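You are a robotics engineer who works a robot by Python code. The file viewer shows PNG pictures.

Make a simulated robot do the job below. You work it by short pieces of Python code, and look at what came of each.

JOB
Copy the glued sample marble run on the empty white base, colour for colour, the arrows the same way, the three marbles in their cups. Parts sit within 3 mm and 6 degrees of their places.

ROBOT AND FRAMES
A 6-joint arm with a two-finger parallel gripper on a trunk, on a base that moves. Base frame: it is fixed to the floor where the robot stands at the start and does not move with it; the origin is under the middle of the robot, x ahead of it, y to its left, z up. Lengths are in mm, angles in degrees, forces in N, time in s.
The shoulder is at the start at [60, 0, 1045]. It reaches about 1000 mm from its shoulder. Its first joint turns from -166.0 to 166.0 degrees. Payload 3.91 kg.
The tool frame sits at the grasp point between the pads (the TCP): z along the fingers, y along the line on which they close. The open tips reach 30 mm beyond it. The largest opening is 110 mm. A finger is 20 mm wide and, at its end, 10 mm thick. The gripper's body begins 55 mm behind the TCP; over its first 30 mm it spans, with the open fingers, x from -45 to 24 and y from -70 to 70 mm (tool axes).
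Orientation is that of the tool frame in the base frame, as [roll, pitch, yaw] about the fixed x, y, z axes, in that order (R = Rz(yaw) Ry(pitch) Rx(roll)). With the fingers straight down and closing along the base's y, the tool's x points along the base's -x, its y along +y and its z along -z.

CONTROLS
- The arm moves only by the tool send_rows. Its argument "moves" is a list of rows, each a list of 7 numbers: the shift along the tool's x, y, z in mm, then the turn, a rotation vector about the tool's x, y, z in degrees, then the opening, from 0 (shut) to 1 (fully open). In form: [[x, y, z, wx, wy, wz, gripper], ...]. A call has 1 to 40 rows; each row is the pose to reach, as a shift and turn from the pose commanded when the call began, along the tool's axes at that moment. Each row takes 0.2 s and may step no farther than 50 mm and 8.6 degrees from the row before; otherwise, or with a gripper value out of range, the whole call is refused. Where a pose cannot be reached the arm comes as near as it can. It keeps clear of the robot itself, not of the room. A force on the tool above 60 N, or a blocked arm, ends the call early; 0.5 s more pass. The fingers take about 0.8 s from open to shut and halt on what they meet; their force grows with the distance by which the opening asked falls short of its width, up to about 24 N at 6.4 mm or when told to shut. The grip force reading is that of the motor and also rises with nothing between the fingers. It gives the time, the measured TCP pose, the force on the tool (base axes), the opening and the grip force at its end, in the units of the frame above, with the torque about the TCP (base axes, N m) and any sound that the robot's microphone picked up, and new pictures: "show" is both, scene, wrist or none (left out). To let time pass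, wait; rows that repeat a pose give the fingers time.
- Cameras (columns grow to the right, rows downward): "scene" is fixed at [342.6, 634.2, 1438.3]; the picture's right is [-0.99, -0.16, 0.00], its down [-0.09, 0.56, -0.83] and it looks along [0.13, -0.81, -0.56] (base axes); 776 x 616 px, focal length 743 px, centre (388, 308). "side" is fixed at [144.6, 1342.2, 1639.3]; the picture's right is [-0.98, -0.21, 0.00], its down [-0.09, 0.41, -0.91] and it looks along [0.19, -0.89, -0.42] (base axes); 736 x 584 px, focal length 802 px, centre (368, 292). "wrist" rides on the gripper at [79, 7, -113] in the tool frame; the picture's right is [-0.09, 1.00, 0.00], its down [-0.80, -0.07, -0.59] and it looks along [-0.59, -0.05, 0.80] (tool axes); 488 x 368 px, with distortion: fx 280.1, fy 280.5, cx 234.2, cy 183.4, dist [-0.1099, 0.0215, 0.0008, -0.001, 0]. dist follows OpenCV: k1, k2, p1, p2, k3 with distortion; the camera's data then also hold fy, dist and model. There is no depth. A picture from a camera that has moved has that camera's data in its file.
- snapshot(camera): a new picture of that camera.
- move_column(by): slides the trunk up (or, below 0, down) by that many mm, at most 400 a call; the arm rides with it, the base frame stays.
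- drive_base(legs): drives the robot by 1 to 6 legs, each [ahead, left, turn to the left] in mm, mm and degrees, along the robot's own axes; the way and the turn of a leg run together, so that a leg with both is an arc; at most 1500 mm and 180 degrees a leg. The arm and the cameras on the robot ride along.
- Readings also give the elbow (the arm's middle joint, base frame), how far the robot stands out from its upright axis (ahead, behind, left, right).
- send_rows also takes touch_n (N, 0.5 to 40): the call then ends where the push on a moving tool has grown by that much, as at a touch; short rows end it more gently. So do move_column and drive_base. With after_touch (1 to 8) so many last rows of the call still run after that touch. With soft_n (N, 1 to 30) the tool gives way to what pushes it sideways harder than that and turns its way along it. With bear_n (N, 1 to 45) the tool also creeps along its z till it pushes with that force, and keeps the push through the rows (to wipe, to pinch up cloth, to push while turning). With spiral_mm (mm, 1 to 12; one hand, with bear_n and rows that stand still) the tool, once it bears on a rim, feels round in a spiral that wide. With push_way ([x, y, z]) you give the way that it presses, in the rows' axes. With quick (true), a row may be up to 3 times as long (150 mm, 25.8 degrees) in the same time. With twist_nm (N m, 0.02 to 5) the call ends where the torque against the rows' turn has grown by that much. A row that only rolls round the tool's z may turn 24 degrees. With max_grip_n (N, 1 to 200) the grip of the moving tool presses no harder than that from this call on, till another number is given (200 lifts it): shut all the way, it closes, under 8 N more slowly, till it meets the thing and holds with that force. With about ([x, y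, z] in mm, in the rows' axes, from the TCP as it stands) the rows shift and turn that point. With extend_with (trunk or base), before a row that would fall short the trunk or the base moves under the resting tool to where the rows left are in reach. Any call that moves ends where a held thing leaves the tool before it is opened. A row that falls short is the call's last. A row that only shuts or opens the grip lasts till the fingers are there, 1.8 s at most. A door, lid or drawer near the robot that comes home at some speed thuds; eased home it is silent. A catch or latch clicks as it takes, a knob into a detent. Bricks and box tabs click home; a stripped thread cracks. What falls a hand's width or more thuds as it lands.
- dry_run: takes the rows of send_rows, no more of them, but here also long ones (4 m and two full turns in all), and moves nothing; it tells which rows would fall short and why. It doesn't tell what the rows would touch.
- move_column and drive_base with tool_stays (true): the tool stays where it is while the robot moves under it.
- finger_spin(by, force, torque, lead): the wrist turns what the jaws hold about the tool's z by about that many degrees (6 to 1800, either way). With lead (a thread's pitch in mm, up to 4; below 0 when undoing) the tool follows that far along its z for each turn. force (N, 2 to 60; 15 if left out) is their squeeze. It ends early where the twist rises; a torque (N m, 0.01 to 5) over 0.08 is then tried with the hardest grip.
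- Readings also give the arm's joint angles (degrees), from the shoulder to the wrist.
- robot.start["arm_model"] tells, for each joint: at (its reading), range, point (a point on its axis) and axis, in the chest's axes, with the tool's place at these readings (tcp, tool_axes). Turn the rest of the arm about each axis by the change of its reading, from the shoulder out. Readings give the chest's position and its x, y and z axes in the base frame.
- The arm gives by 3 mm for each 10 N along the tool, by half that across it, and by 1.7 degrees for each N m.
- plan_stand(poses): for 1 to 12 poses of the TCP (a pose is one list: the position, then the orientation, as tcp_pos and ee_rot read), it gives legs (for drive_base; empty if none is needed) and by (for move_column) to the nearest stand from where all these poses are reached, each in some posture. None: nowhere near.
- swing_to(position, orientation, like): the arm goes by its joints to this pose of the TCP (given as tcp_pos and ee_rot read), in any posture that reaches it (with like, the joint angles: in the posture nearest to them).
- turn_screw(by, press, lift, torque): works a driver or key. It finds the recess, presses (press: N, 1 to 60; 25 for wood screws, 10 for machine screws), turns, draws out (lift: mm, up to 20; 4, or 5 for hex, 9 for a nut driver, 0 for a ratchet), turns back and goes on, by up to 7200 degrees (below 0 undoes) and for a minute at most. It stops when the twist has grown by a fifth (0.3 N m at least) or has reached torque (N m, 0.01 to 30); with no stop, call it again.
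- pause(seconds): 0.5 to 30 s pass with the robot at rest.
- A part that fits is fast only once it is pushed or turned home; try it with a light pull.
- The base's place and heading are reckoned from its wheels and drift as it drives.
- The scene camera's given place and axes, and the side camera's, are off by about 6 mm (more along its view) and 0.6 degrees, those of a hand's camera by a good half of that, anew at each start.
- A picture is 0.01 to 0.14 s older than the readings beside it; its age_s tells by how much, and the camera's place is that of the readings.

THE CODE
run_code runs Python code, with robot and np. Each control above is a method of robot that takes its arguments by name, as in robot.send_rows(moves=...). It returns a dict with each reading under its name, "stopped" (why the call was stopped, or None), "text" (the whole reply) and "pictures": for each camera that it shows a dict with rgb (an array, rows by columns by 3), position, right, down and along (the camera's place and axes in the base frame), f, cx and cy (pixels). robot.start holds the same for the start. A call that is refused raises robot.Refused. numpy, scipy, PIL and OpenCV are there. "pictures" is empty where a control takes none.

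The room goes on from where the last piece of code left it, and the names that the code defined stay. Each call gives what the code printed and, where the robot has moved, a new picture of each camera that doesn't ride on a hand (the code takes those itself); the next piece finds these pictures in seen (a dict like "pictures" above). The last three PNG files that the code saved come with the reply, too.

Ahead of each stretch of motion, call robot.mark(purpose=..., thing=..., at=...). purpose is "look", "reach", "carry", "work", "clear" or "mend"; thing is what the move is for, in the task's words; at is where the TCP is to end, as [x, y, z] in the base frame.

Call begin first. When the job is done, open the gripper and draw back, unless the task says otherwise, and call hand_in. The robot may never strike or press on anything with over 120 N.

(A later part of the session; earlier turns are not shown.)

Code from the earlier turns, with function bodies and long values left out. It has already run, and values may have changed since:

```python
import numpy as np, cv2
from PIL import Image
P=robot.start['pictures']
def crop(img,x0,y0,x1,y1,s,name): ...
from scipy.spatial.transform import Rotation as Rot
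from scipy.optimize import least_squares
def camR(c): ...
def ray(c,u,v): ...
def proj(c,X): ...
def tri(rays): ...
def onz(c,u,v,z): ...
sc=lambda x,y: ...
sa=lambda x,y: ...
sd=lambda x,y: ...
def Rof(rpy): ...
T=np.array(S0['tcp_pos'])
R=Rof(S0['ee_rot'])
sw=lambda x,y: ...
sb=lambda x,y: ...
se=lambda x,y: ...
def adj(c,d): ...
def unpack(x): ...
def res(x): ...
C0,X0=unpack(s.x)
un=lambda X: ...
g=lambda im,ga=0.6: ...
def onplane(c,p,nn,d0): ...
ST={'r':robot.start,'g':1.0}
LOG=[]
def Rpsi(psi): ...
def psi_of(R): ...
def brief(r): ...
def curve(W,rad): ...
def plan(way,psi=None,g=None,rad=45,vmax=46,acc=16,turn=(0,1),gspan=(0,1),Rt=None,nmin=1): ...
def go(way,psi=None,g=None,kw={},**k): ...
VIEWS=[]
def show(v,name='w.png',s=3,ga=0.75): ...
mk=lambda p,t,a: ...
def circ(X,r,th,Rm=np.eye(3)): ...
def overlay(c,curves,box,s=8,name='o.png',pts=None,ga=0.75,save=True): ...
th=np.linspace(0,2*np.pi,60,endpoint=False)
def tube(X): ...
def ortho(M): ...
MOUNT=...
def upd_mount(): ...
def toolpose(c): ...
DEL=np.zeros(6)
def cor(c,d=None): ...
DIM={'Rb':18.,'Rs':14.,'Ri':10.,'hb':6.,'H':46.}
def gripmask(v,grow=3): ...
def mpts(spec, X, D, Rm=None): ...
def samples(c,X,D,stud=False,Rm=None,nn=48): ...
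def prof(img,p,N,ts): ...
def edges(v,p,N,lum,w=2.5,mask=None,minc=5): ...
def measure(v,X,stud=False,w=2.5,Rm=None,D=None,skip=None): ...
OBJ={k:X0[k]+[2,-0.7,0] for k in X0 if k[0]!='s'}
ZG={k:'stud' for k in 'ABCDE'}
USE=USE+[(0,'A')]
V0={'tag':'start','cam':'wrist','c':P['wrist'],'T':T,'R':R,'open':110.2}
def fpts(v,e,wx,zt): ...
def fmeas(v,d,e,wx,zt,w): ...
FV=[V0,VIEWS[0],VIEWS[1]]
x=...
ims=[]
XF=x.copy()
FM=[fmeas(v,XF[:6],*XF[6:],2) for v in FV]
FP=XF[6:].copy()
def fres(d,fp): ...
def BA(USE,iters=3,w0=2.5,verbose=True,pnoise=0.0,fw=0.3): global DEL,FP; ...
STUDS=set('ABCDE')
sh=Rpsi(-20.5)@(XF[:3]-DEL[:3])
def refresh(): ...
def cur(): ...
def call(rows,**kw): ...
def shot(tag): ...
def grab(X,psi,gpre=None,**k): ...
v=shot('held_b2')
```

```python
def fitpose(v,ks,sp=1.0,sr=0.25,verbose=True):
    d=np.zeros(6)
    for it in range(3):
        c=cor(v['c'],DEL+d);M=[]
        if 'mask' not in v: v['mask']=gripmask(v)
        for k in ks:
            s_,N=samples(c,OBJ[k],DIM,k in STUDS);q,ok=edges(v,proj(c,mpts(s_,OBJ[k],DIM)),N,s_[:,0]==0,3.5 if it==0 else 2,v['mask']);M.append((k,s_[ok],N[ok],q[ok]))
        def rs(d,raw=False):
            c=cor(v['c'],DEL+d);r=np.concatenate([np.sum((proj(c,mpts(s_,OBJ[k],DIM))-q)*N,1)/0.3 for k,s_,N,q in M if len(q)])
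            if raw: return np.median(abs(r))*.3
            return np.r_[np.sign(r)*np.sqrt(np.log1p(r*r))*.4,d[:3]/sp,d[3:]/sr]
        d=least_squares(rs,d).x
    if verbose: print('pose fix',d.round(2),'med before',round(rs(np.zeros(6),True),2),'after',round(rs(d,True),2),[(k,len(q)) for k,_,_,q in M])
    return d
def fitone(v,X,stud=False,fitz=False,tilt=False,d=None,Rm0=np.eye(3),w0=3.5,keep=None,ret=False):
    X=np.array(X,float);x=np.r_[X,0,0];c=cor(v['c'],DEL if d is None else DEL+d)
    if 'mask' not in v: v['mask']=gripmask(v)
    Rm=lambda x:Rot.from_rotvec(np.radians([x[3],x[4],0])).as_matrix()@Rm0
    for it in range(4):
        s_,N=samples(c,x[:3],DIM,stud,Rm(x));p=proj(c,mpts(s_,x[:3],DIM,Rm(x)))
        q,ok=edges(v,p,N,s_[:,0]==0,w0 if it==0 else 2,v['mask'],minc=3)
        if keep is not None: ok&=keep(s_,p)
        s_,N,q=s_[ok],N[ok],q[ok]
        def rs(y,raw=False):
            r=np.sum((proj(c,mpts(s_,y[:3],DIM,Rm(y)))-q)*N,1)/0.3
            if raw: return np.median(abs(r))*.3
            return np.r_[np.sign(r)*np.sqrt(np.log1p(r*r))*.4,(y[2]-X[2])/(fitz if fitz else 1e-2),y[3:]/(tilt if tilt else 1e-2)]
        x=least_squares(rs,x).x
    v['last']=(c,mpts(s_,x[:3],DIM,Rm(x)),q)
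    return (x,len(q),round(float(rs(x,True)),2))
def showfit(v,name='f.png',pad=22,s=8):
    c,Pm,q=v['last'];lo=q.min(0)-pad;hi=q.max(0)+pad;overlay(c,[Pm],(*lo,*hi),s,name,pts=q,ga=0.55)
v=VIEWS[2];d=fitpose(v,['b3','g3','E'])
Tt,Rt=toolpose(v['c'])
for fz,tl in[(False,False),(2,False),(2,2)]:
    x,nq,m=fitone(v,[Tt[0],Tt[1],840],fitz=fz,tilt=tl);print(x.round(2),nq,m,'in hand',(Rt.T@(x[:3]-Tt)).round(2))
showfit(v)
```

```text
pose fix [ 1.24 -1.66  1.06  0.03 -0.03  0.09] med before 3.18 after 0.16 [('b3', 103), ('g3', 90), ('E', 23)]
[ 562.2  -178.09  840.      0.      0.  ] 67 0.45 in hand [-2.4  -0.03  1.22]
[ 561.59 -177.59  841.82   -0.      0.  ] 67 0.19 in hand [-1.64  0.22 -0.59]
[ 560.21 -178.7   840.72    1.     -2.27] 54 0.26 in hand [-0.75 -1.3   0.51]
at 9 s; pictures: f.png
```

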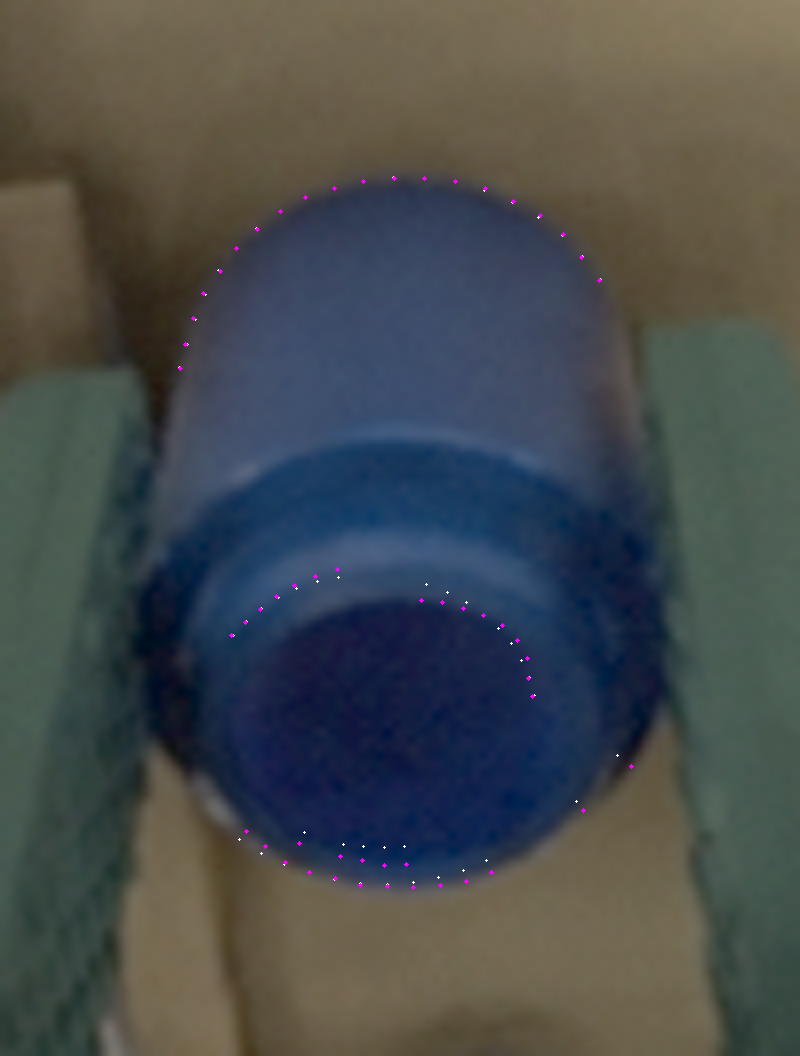

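```python
def apply(Tc,Rc,row): return Tc+Rc@np.array(row[:3]),Rc@Rot.from_rotvec(np.radians(row[3:6])).as_matrix()
R0=Rof([-180.0,-0.2,159.7]);row2=np.r_[R0.T@(np.array([562.5,-179.5,885])-[491.4,-283.5,950.9]),Rot.from_matrix(R0.T@Rpsi(-20.5)).as_rotvec(degrees=True)]
row3=LOG[-1][0][-1]
def chain(T1,R1):
    a=(T1,R1);b=apply(*a,row2);c=apply(*b,row3);return [a,b,c]
def rr(x):
    ch=chain(x[:3],Rpsi(-20.5)@Rot.from_rotvec(np.radians(x[3:])).as_matrix());r=[]
    for (Tc,Rc),v in zip(ch,VIEWS):
        Tt,Rt=toolpose(v['c']);r+=list((Tt-Tc))+list(Rot.from_matrix(Rc.T@Rt).as_rotvec(degrees=True)/.2)
    return r
s=least_squares(rr,np.r_[490,-285,950,0,0,0]);print(s.x.round(2),(s.fun.reshape(3,6)*[1,1,1,.2,.2,.2]).round(2))
CH=chain(s.x[:3],Rpsi(-20.5)@Rot.from_rotvec(np.radians(s.x[3:])).as_matrix())
def setpose(v,Tc,Rc):
    v.setdefault('c_raw',v['c']);c=dict(v['c_raw']);c['position']=Tc+Rc@MOUNT['p'];c['right'],c['down'],c['along']=MOUNT['R']@Rc.T;v['c']=c
import copy
SAVE=(copy.deepcopy(OBJ),DEL.copy(),dict(DIM))
USE=USE+[(2,'b3'),(2,'g3'),(2,'E')]
def shiftobj(v_old,v_new):
    pass
# start each view from its fitted pose so that the edges are found, then solve
def BA2(USE,poses,pn_t=0.4,pn_r=0.08,iters=2,fw=0.3,verbose=True,grid=True):
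    """poses: prior tool poses per view; VIEWS[i]['fit'] holds the fitted tool pose"""
    global DEL,FP
    ks=sorted({k for _,k in USE});vs=sorted({i for i,_ in USE});dn=['Rb','Ri','hb','H'];n0=13
    zg=lambda k:ZG.get(k,'top');gs=sorted({zg(k) for k in ks});o1=n0+len(gs);o2=o1+2*len(ks)
    def cam(i,d,pn):
        Tc,Rc=apply(*poses[i],pn);return mkcam(Tc,Rc,d)
    for it in range(iters):
        M=[]
        for i,k in USE:
            v=VIEWS[i];c=mkcam(*v['fit'],DEL);s_,N=samples(c,OBJ[k],DIM,k in STUDS)
            if 'mask' not in v: v['mask']=gripmask(v)
            q,ok=edges(v,proj(c,mpts(s_,OBJ[k],DIM)),N,s_[:,0]==0,2,v['mask'])
            if ok.sum()>8: M.append((i,k,s_[ok],N[ok],q[ok]))
        pn0=[np.r_[poses[i][1].T@(VIEWS[i]['fit'][0]-poses[i][0]),Rot.from_matrix(poses[i][1].T@VIEWS[i]['fit'][1]).as_rotvec(degrees=True)] for i in vs]
        x0=np.r_[DEL,[DIM[d] for d in dn],FP,[np.mean([OBJ[k][2] for k in ks if zg(k)==q]) for q in gs],np.ravel([OBJ[k][:2] for k in ks]),np.ravel(pn0)]
        def un_(x):
            z=dict(zip(gs,x[n0:o1]));xy=x[o1:o2].reshape(-1,2)
            return x[:6],{**DIM,**dict(zip(dn,x[6:10]))},{k:np.r_[xy[j],z[zg(k)]] for j,k in enumerate(ks)},x[o2:].reshape(-1,6)
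        def rs(x,split=False):
            d,D,O,pn=un_(x);C={i:cam(i,d,pn[j]) for j,i in enumerate(vs)}
            r=[np.sum((proj(C[i],mpts(s_,O[k],D))-q)*N,1)/0.3 for i,k,s_,N,q in M]
            if split: return r
            pri=[d[:3]/3,d[3:]/0.3,(x[10:13]-[0,10,30])/[1,.5,.5],(x[6:10]-x0[6:10])*.1,np.ravel(pn[:,:3])/pn_t,np.ravel(pn[:,3:])/pn_r]
            if grid: pri.append([(np.linalg.norm(O[a]-O[b])-L)/.15 for a,b,L in[('A','B',80),('B','C',80),('A','C',160),('C','D',80),('D','E',80),('B','E',80),('B','D',113.137),('C','E',113.137),('A','E',113.137)] if a in O and b in O])
            rob=lambda r:np.sign(r)*np.sqrt(np.log1p(r*r))
            return np.concatenate([rob(np.concatenate(r))*.4,rob(fres(d,x[10:13]))*fw]+pri)
        s=least_squares(rs,x0,max_nfev=20);d,D,O,pn=un_(s.x);DEL=d.copy();DIM.update(D);OBJ.update(O);FP=s.x[10:13].copy()
        for j,i in enumerate(vs): VIEWS[i]['fit']=apply(*poses[i],pn[j])
    print('cost',round(s.cost,1),'DEL',DEL.round(2),{k:round(float(a),2) for k,a in DIM.items()},FP.round(2))
    if verbose:
        r_=rs(s.x,True)
        for k in ks: print(k,OBJ[k].round(2),[(m[0],round(float(np.median(np.abs(r))*.3),2)) for m,r in zip(M,r_) if m[1]==k])
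    for j,i in enumerate(vs): print('  view',i,VIEWS[i]['tag'],pn[j].round(2))
def mkcam(Tc,Rc,d=None):
    d=DEL if d is None else d
    c={k:P['wrist'][k] for k in('f','fy','cx','cy','dist')};c['position']=Tc+Rc@(MOUNT['p']+d[:3])
    c['right'],c['down'],c['along']=MOUNT['R']@(Rc@Rot.from_rotvec(np.radians(d[3:6])).as_matrix()).T;return c
for v in VIEWS: v['fit']=toolpose(v['c'])
Tt,Rt=VIEWS[2]['fit'];VIEWS[2]['fit']=apply(Tt,Rt,d)
print('readings');BA2(USE,[toolpose(v['c']) for v in VIEWS],pn_t=1,pn_r=.2,verbose=False)
print('commanded');BA2(USE,CH,pn_t=1,pn_r=.2)
```

```text
[ 4.9152e+02 -2.8480e+02  9.5037e+02  1.7000e-01  6.0000e-02 -1.7000e-01] [[-0.17  1.24  0.31 -0.02  0.11 -0.1 ]
 [ 0.23 -1.51 -0.77 -0.07 -0.22 -0.01]
 [-0.05  0.27  0.46  0.02  0.13  0.03]]
readings
cost 53.2 DEL [ 1.71  2.62  0.86 -0.04 -0.17  0.09] {'Rb': 17.87, 'Rs': 13.2, 'Ri': 10.28, 'hb': 7.69, 'H': 46.51} [ 0.94  9.79 29.98]
  view 0 over0 [-0.19 -0.09 -0.27  0.03  0.02  0.08]
  view 1 hov_b2 [-0.47  0.85 -0.55 -0.03 -0.03 -0.09]
  view 2 held_b2 [ 0.65 -0.76  0.83  0.   -0.09  0.03]
commanded
cost 53.8 DEL [ 1.71  2.44  0.82 -0.07 -0.16  0.03] {'Rb': 17.91, 'Rs': 13.2, 'Ri': 10.3, 'hb': 7.7, 'H': 46.6} [ 0.94  9.79 29.98]
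A [ 611.85 -274.9   810.54] [(0, 0.23)]
B [ 583.96 -349.92  810.54] [(0, 0.18), (1, 0.11)]
C [ 555.98 -424.87  810.54] [(1, 0.17)]
D [ 481.04 -396.93  810.54] [(0, 0.04)]
E [ 509.01 -321.97  810.54] [(0, 0.09), (1, 0.05), (2, 0.08)]
b2 [ 561.88 -178.48  839.37] [(0, 0.11), (1, 0.15)]
b3 [543.35 -69.95 839.37] [(0, 0.12), (1, 0.17), (2, 0.16)]
g2 [ 670.89 -137.12  839.37] [(0, 0.25)]
g3 [617.5  -95.91 839.37] [(0, 0.15), (1, 0.12), (2, 0.16)]
y1 [ 415.61 -446.82  839.37] [(0, 0.17)]
  view 0 over0 [ 0.33  0.77 -0.53 -0.01  0.1  -0.02]
  view 1 hov_b2 [-1.21 -0.36  0.15 -0.05 -0.2  -0.1 ]
  view 2 held_b2 [ 0.87 -0.41  0.38  0.07  0.    0.08]
at 9 s; pictures: none, as the robot has not moved
```

```python
for v in VIEWS: setpose(v,*v['fit'])
ST['est']=(VIEWS[2]['fit'][0].copy(),CH[2][1].copy())
def cur(): return ST['est']
def call(rows,**kw):
    r=robot.send_rows(moves=[[float(round(a,4)) for a in w] for w in rows],**kw);ST['r']=r;ST['g']=rows[-1][6];refresh();brief(r)
    Tt,Rt=toolpose(ST['c']);Te,Re=apply(*ST['est'],rows[-1])
    if r['stopped'] or 'bear_n' in kw or np.linalg.norm(Te-Tt)>6: Te=(Tt+np.array(r['tcp_pos']))/2
    ST['est']=(Te,Re);LOG.append((rows,kw,r['tcp_pos'],r['ee_rot'],Tt,Rt,Te,Re))
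    print('    cam-pose',Tt.round(2),'est',Te.round(2),'rot diff',Rot.from_matrix(Re.T@Rt).as_rotvec(degrees=True).round(2));return r
GONE=set()
def visible(v,ks):
    c=cor(v['c']);out=[]
    if 'mask' not in v: v['mask']=gripmask(v)
    for k in ks:
        p=proj(c,circ(OBJ[k],10,th));ok=(p[:,0]>4)&(p[:,0]<484)&(p[:,1]>4)&(p[:,1]<300)
        if ((OBJ[k]-c['position'])@c['along'])<30 or np.abs(((OBJ[k]-c['position'])@c['right'])/((OBJ[k]-c['position'])@c['along']))>1.1: continue
        pi=p[ok].astype(int)
        if ok.sum() and (~v['mask'][pi[:,1],pi[:,0]]).sum()>25: out.append(k)
    return out
def loc(v,refs,verbose=True):
    Tt,Rt=toolpose(v.get('c_raw',v['c']));Te,Re=ST['est']
    Rm=Re@Rot.from_rotvec(Rot.from_matrix(Re.T@Rt).as_rotvec()*.5).as_matrix();v['prior']=((Tt+Te)/2,Rm);setpose(v,*v['prior'])
    ks=visible(v,refs);d=fitpose(v,ks,sp=1.0,sr=0.15,verbose=verbose) if ks else np.zeros(6)
    c=cor(v['c'],DEL+d);Rf=Rm@Rot.from_rotvec(np.radians(DEL[3:]+d[3:])).as_matrix()@Rot.from_rotvec(np.radians(DEL[3:])).as_matrix().T
    Tf=c['position']-Rf@(MOUNT['p']+DEL[:3]);v['fit']=(Tf,Rf);setpose(v,Tf,Rf);v['refs']=ks
    Rn=Re@Rot.from_rotvec(Rot.from_matrix(Re.T@Rf).as_rotvec()*.4).as_matrix()
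    ST['est']=(Tf.copy(),Rn);print('  located',Tf.round(2),'psi',round(psi_of(Rf),2),'tilt',Rot.from_matrix(Rpsi(psi_of(Rf)).T@Rf).as_rotvec(degrees=True)[:2].round(2),'moved est by',(Tf-Te).round(2));return Tf,Rf
v=VIEWS[2];Tt,Rt=v['fit']
for fz,tl in[(False,False),(2,False)]:
    x,nq,m=fitone(v,[Tt[0]+1,Tt[1],OBJ['b3'][2]],fitz=fz,tilt=tl);print(x.round(2),nq,m,'in hand',(Rt.T@(x[:3]-Tt)).round(2))
mk('carry','blue tube',[*OBJ['A'][:2],851])
go([[Tt[0],Tt[1],880],[*OBJ['A'][:2],885],[*OBJ['A'][:2],872]],psi=-20.5,rad=25)
v=shot('hovA1');show(v);loc(v,['B','C','D','E','g3','g2','b3'])
```

```text
[ 561.57 -178.44  839.37    0.      0.  ] 52 0.19 in hand [-2.65  0.07  1.02]
[ 561.91 -178.69  838.44    0.      0.  ] 52 0.26 in hand [-3.07 -0.04  1.95]
t 11.1 tcp [612.7, -276.5, 872.4] rot [179.9, -0.1, 159.5] F [-0.3, 1.6, -0.4] M [0.03, -0.03, -0.03] open 34.3 ff 23.8 stop None
    cam-pose [ 611.69 -275.08  872.02] est [ 611.85 -274.9   872.  ] rot diff [-0.17  0.04  0.07]
pose fix [-0.37 -0.45 -0.53 -0.15 -0.01 -0.01] med before 0.64 after 0.11 [('B', 48), ('C', 48), ('E', 29), ('g2', 101)]
  located [ 612.1  -275.27  872.53] psi -20.53 tilt [-0.23  0.01] moved est by [ 0.25 -0.37  0.53]
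at 11 s; pictures: scene, side, w.png
```

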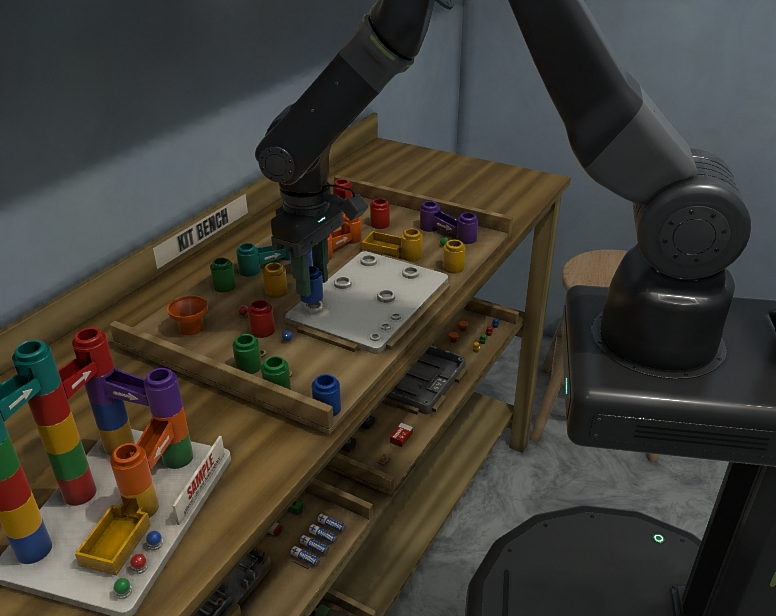

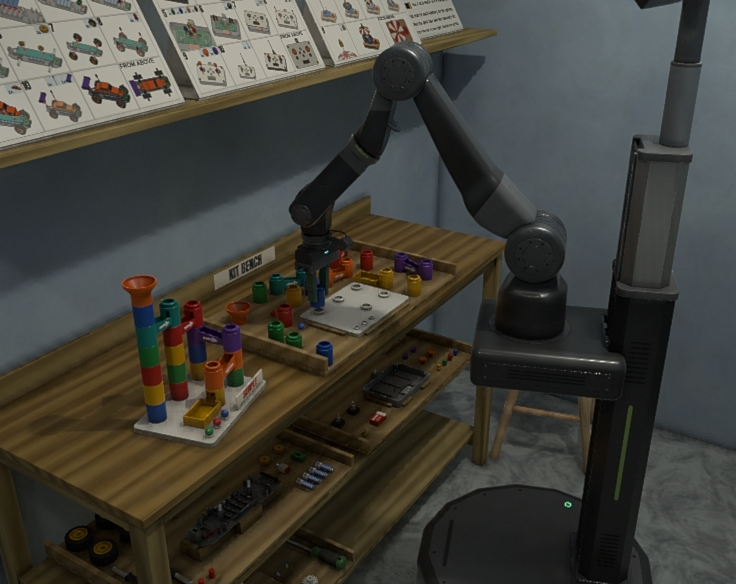

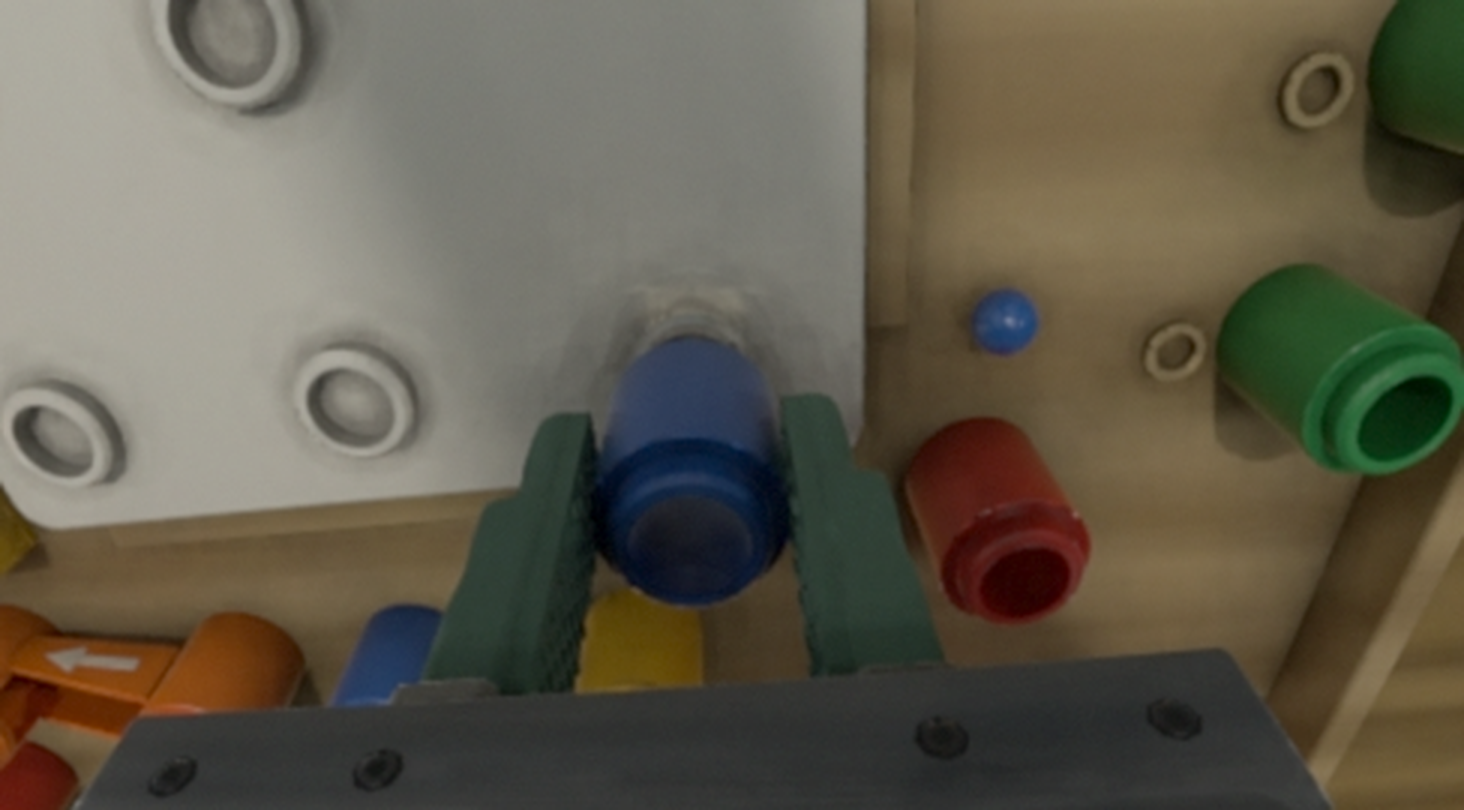

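```python
def inhand(v,h0,fitz=False,tilt=False):
    Tt,Rt=toolpose(v['c']);Rm0=Rt@np.diag([1,-1,-1.])
    x,nq,m=fitone(v,Tt+Rt@np.array(h0),fitz=fitz,tilt=tilt,Rm0=Rm0,w0=2.5)
    Rm=Rot.from_rotvec(np.radians([x[3],x[4],0])).as_matrix()@Rm0
    top=Rt.T@(x[:3]-Tt);bot=Rt.T@(x[:3]-Rm[:,2]*DIM['H']-Tt)
    print('  in hand top',top.round(2),'bottom',bot.round(2),nq,m);return top,bot
for v in VIEWS[2:4]:
    inhand(v,[-2.6,0,1.0]);inhand(v,[-2.6,0,1.0],fitz=1.5);inhand(v,[-2.6,0,1.0],tilt=2)
showfit(v)
x,nq,m=fitone(v,OBJ['r2']*[1,1,0]+[0,0,OBJ['b3'][2]],w0=5);print('r2',x.round(2),nq,m);OBJ['r2']=x[:3]
```

```text
in hand top [-2.71  0.09  1.  ] bottom [-2.72  0.09 47.59] 54 0.2
  in hand top [-3.19  0.03  1.89] bottom [-3.190e+00  3.000e-02  4.849e+01] 61 0.22
  in hand top [-2.69  0.06  1.  ] bottom [-2.8   0.1  47.59] 54 0.16
  in hand top [-1.73  1.44  1.01] bottom [-1.73  1.44 47.6 ] 42 0.54
  in hand top [-1.69  1.44  0.95] bottom [-1.69  1.44 47.55] 42 0.56
  in hand top [-2.11 -0.18  1.  ] bottom [-1.65  1.63 47.56] 38 0.25
r2 [ 677.89 -222.76  839.37   -0.      0.  ] 93 0.2
at 11 s; pictures: f.png
```

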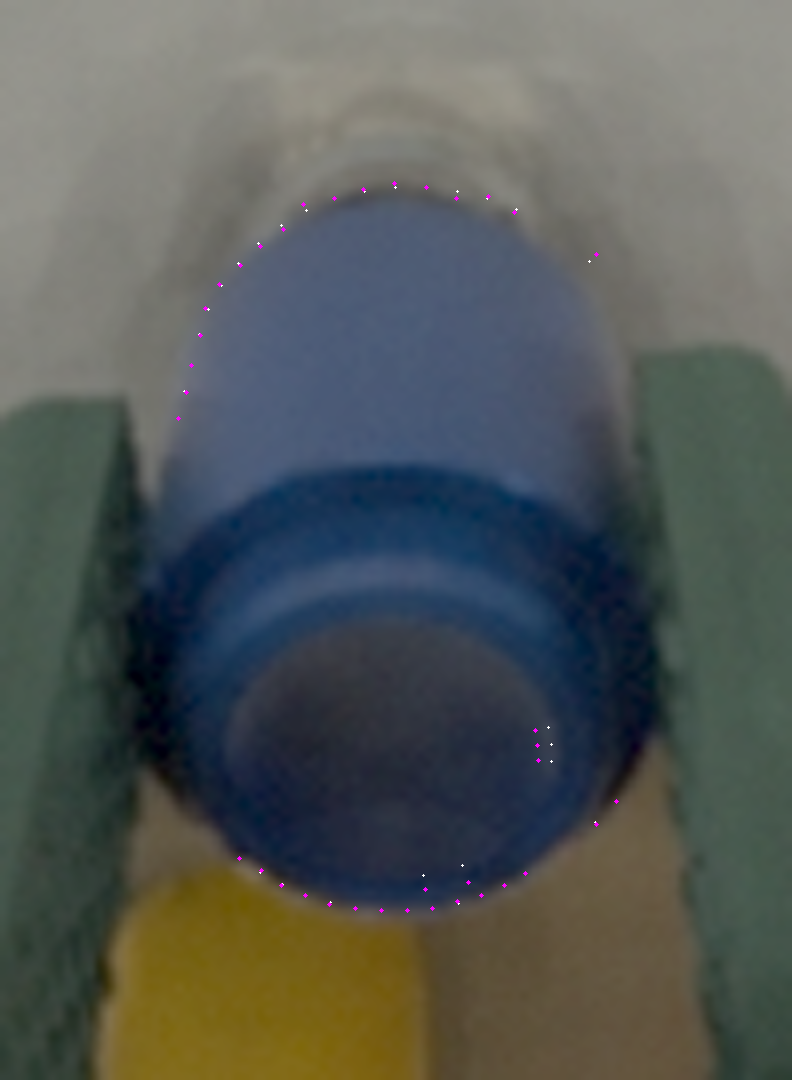

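```python
def chroma(v,col):
    f=v['c']['rgb'].astype(np.float32)+4;s_=f.sum(2)
    r,g_,b=f[...,0]/s_,f[...,1]/s_,f[...,2]/s_
    return {'b':b-r,'r':r-g_,'g':g_-r,'y':(r+g_)/2-b}[col]
for i in(2,3):
    ch=chroma(VIEWS[i],'b');print(ch[108:120,228:236].mean(1).round(2),ch[196:206,228:236].mean(1).round(2))
HAND=np.array([-2.7,0.05,47.6])
def lower(Xb,hand,psi,below=2.,touch=12,above=9.):
    # Xb: where the bottom centre of the held part belongs
    Rt=Rpsi(psi);Tg=np.array(Xb)-Rt@hand;T0,R0=cur();rows=[];rv=Rot.from_matrix(R0.T@Rt).as_rotvec(degrees=True)
    z0=T0[2];zs=list(np.linspace(z0,Tg[2]+above,4)[1:])+list(np.arange(Tg[2]+above-2.5,Tg[2]-below-.01,-2.5))
    if zs[-1]>Tg[2]-below+.3: zs.append(Tg[2]-below)
    for j,z in enumerate(zs):
        f=min(1,(j+1)/2);X=np.r_[T0[:2]+(Tg[:2]-T0[:2])*f,z];rows.append(list(R0.T@(X-T0))+list(rv*f)+[0.])
    print('  seat tcp',Tg.round(2));return call(rows,touch_n=touch)
ZB=OBJ['A'][2]-7
r=lower([*OBJ['A'][:2],ZB],HAND,-20.5)
v=shot('downA1');loc(v,['B','C','D','E','g3','g2','r2']);show(v)
```

```text
[-0.2  -0.21 -0.19 -0.16 -0.09  0.03  0.19  0.27  0.28  0.27  0.27  0.28] [ 0.58  0.59  0.56  0.47  0.36  0.15 -0.02 -0.12 -0.17 -0.18]
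[-0.03 -0.04 -0.04 -0.03  0.03  0.1   0.16  0.19  0.2   0.2   0.21  0.21] [ 0.26  0.31  0.4   0.39  0.3   0.08 -0.09 -0.25 -0.36 -0.41]
  seat tcp [ 609.31 -274.    851.14]
t 13.0 tcp [609.0, -274.8, 852.4] rot [-180.0, 0.1, 159.4] F [-0.7, -2.5, 10.6] M [-0.05, 0.03, -0.01] open 34.3 ff 23.5 stop None
    cam-pose [ 609.29 -274.72  852.55] est [ 609.31 -274.    849.14] rot diff [-0.01 -0.11  0.03]
pose fix [ 0.23 -0.16 -1.2   0.03 -0.07  0.06] med before 1.47 after 0.13 [('B', 48), ('C', 25), ('E', 35)]
  located [ 609.09 -274.61  852.15] psi -20.57 tilt [ 0.03 -0.12] moved est by [-0.22 -0.61  3.01]
at 13 s; pictures: scene, side, w.png
```

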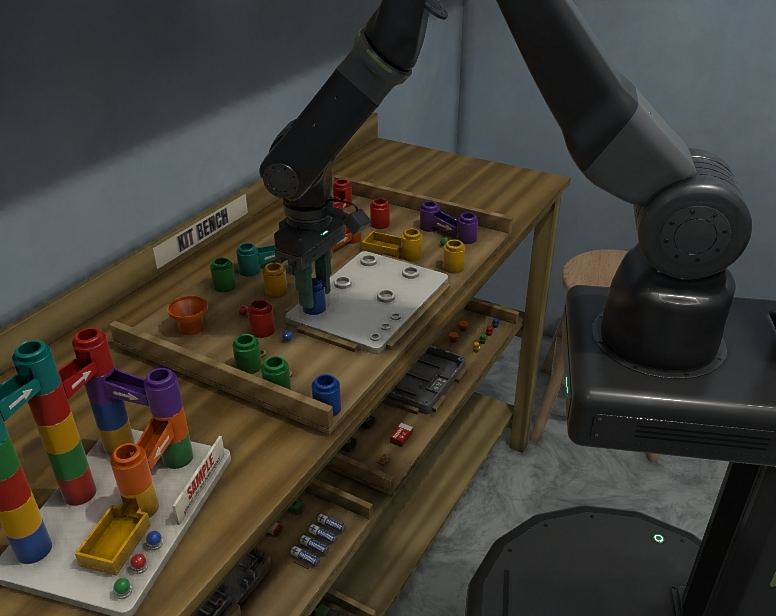

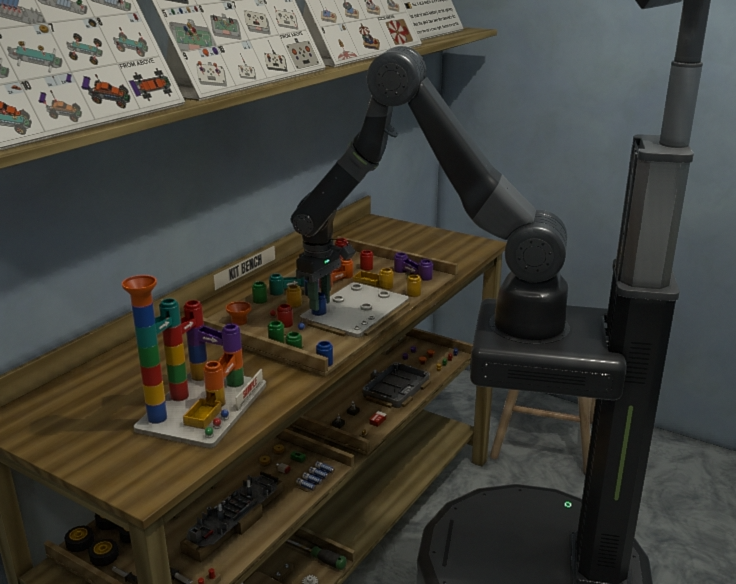

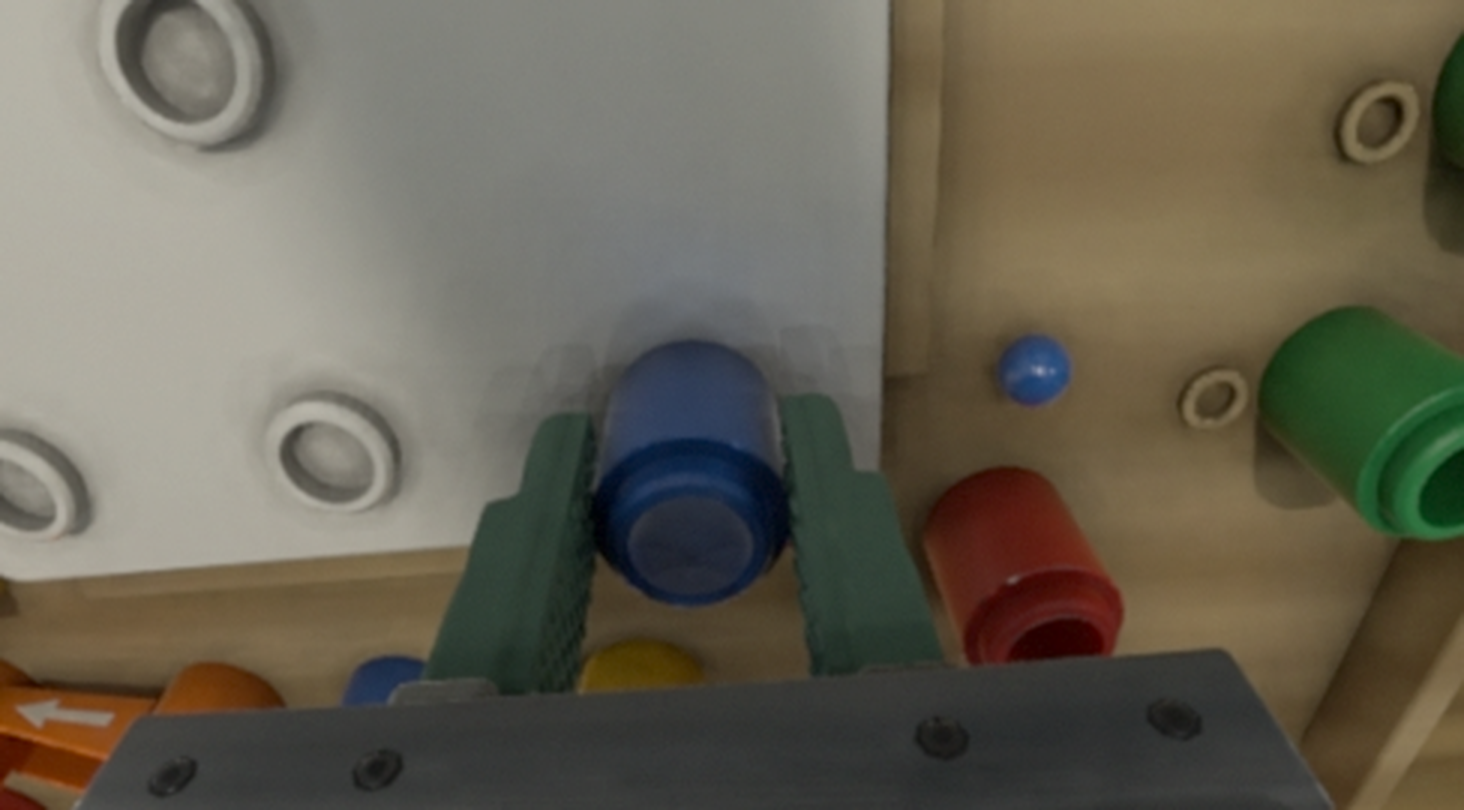

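```python
ST['est']=(LOG[-1][6].copy(),ST['est'][1])
mk('work','blue tube',[609.3,-274,851])
r=call([[0,0,2,0,0,0,0],[0,0,4,0,0,0,0],[0,0,4,0,0,0,0]]);print(r['text'])
e=ST['est'];v=shot('pressA1');loc(v,['B','C','D','E','g3','g2','r2']);ST['est']=e;inhand(v,[-2.7,0,1.0],fitz=1.5)
```

```text
t 13.7 tcp [609.1, -274.7, 852.1] rot [179.9, 0.3, 159.2] F [-1.5, -1.3, 18.8] M [-0.08, 0.04, -0.06] open 34.2 ff 23.3 stop None
    cam-pose [ 608.11 -274.34  851.28] est [ 608.61 -274.52  851.69] rot diff [-0.04 -0.3   0.23]
t: 13.7
tcp_pos: [609.1, -274.7, 852.1]
ee_rot: [179.9, 0.3, 159.2]
wrist_force: [-1.5, -1.3, 18.8]
moment: [-0.08, 0.04, -0.06]
opening: 34.2
finger_force: 23.3
joint angles: [2.7, 48.8, 0.0, 91.6, -0.1, 39.3, 18.6]
elbow: [420.7, -199.7, 1365.8]
joints allow a turn about the tool's z of: [150.0, -190.0]
trunk travel left (down, up): [-460.0, 80.0]
robot x, y, heading: [72.3, -190.4, 0.5]
stands out: [590.0, 280.0, 280.0, 280.0]
chest position: [69.3, -189.4, 1044.4]
chest axes: [[1.0, 0.0062, 0.0], [-0.0062, 1.0, 0.0001], [0.0, -0.0001, 1.0]]
pose fix [-0.55  0.32 -0.38 -0.02 -0.13  0.08] med before 0.95 after 0.1 [('B', 48), ('C', 24), ('E', 36)]
  located [ 609.17 -274.48  852.04] psi -20.72 tilt [-0.02 -0.32] moved est by [0.57 0.04 0.35]
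  in hand top [-2.79  0.02  1.41] bottom [-2.79e+00  2.00e-02  4.80e+01] 35 0.1
at 14 s; pictures: scene, side
```

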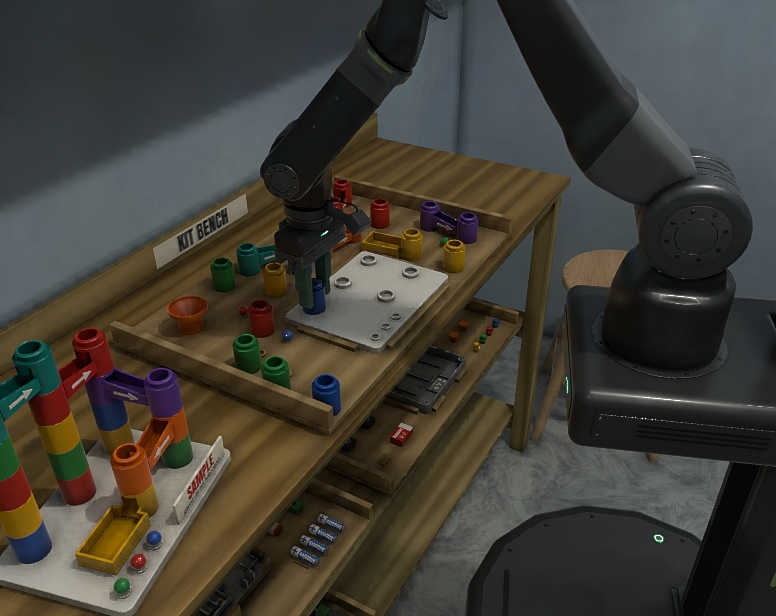

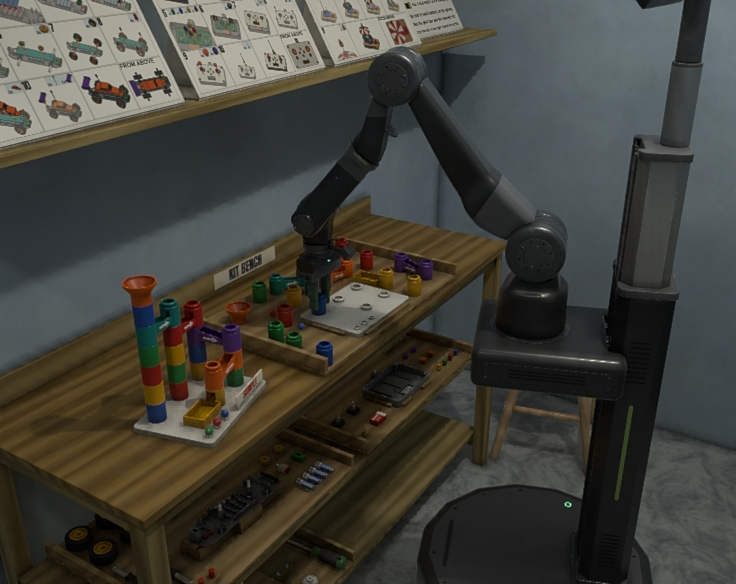

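```python
ST['est']=(np.array([609.31,-274.,845.14]),ST['est'][1])
mk('work','blue tube',[609.3,-274,853.5])
r=call([[0,0,-4.5,0,0,0,0],[0,0,-8.6,0,0,0,0],[0,0,-8.6,0,0,0,0],[0,0,-8.6,0,0,0,0]])
e=ST['est'];v=shot('pullA1');loc(v,['B','C','D','E','g3','g2','r2']);ST['est']=e;inhand(v,[-2.7,0,1.0],fitz=1.5)
crop(g(robot.snapshot(camera='scene')['pictures']['scene']['rgb']),280,270,360,330,12,'a.png')
```

```text
t 14.6 tcp [607.5, -274.9, 854.4] rot [179.9, -0.1, 159.4] F [0.2, -0.4, 0.1] M [-0.02, 0.02, 0.01] open 34.0 ff 23.2 stop None
    mean force: [-0.04, -0.2, -0.38]
    cam-pose [ 607.6  -272.56  851.98] est [ 609.3  -274.    853.74] rot diff [-0.13  0.13  0.05]
pose fix [ 0.08 -0.87 -0.42 -0.03 -0.03 -0.01] med before 0.82 after 0.12 [('B', 48), ('C', 25), ('E', 38), ('g2', 64)]
  located [ 608.15 -274.01  853.31] psi -20.55 tilt [-0.09 -0.01] moved est by [-1.15 -0.02 -0.43]
  in hand top [-2.77  0.06  1.3 ] bottom [-2.77  0.06 47.9 ] 41 0.1
at 15 s; pictures: scene, side, a.png
```

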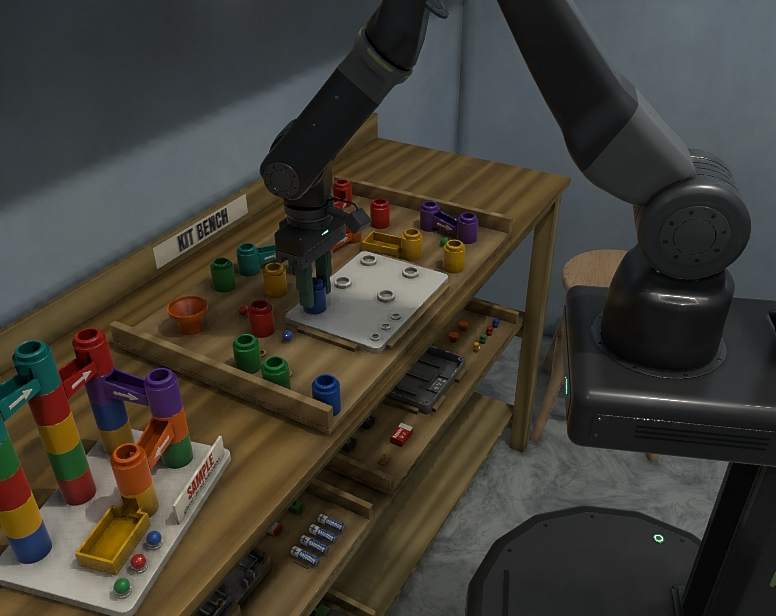

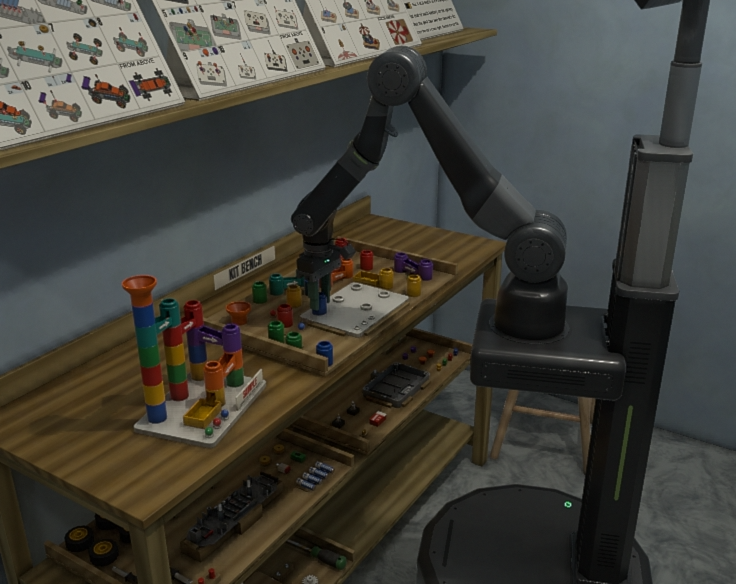

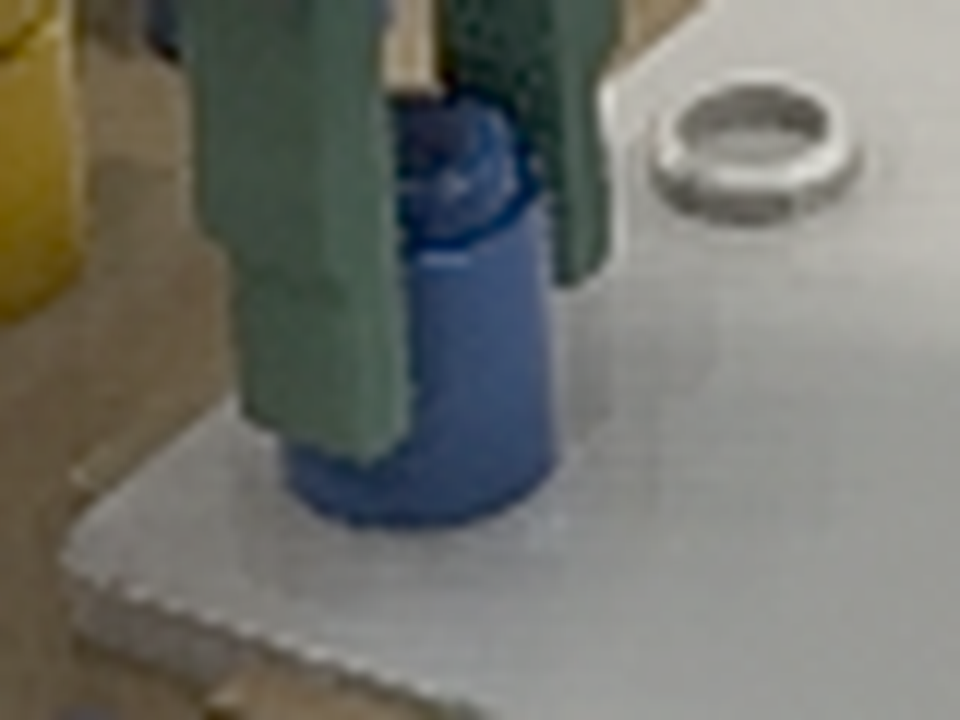

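```python
ims=[]
for i,k in[(4,'B'),(4,'E'),(1,'E'),(3,'C')]:
    v=VIEWS[i];c=cor(v['c']);p=proj(c,OBJ[k])[0];box=(p[0]-32,max(p[1]-32,0),p[0]+32,max(p[1]-32,0)+64)
    if box[0]<0: box=(0,box[1],64,box[3])
    t2=np.linspace(0,2*np.pi,30,endpoint=False)
    a=overlay(c,[],box,6,save=False,ga=1)
    b=overlay(c,[circ(OBJ[k]-[0,0,6],14,t2)],box,6,save=False,ga=1)
    d_=overlay(c,[circ(OBJ[k]-[0,0,8],14,t2)],box,6,save=False,ga=1)
    ims.append(np.vstack([a,b,d_]))
Image.fromarray(np.hstack(ims)).save('a.png')
v=VIEWS[2];c=cor(v['c']);X=OBJ['b3']
overlay(c,[circ(X,13.3,th),circ(X-[0,0,7],14,th),circ(X-[0,0,7],18,th),circ(X-[0,0,47],18,th)],(355,0,488,105),10,'b.png')
overlay(c,[],(355,0,488,105),10,'c.png')
```

```text
at 15 s; pictures: a.png, b.png, c.png
```

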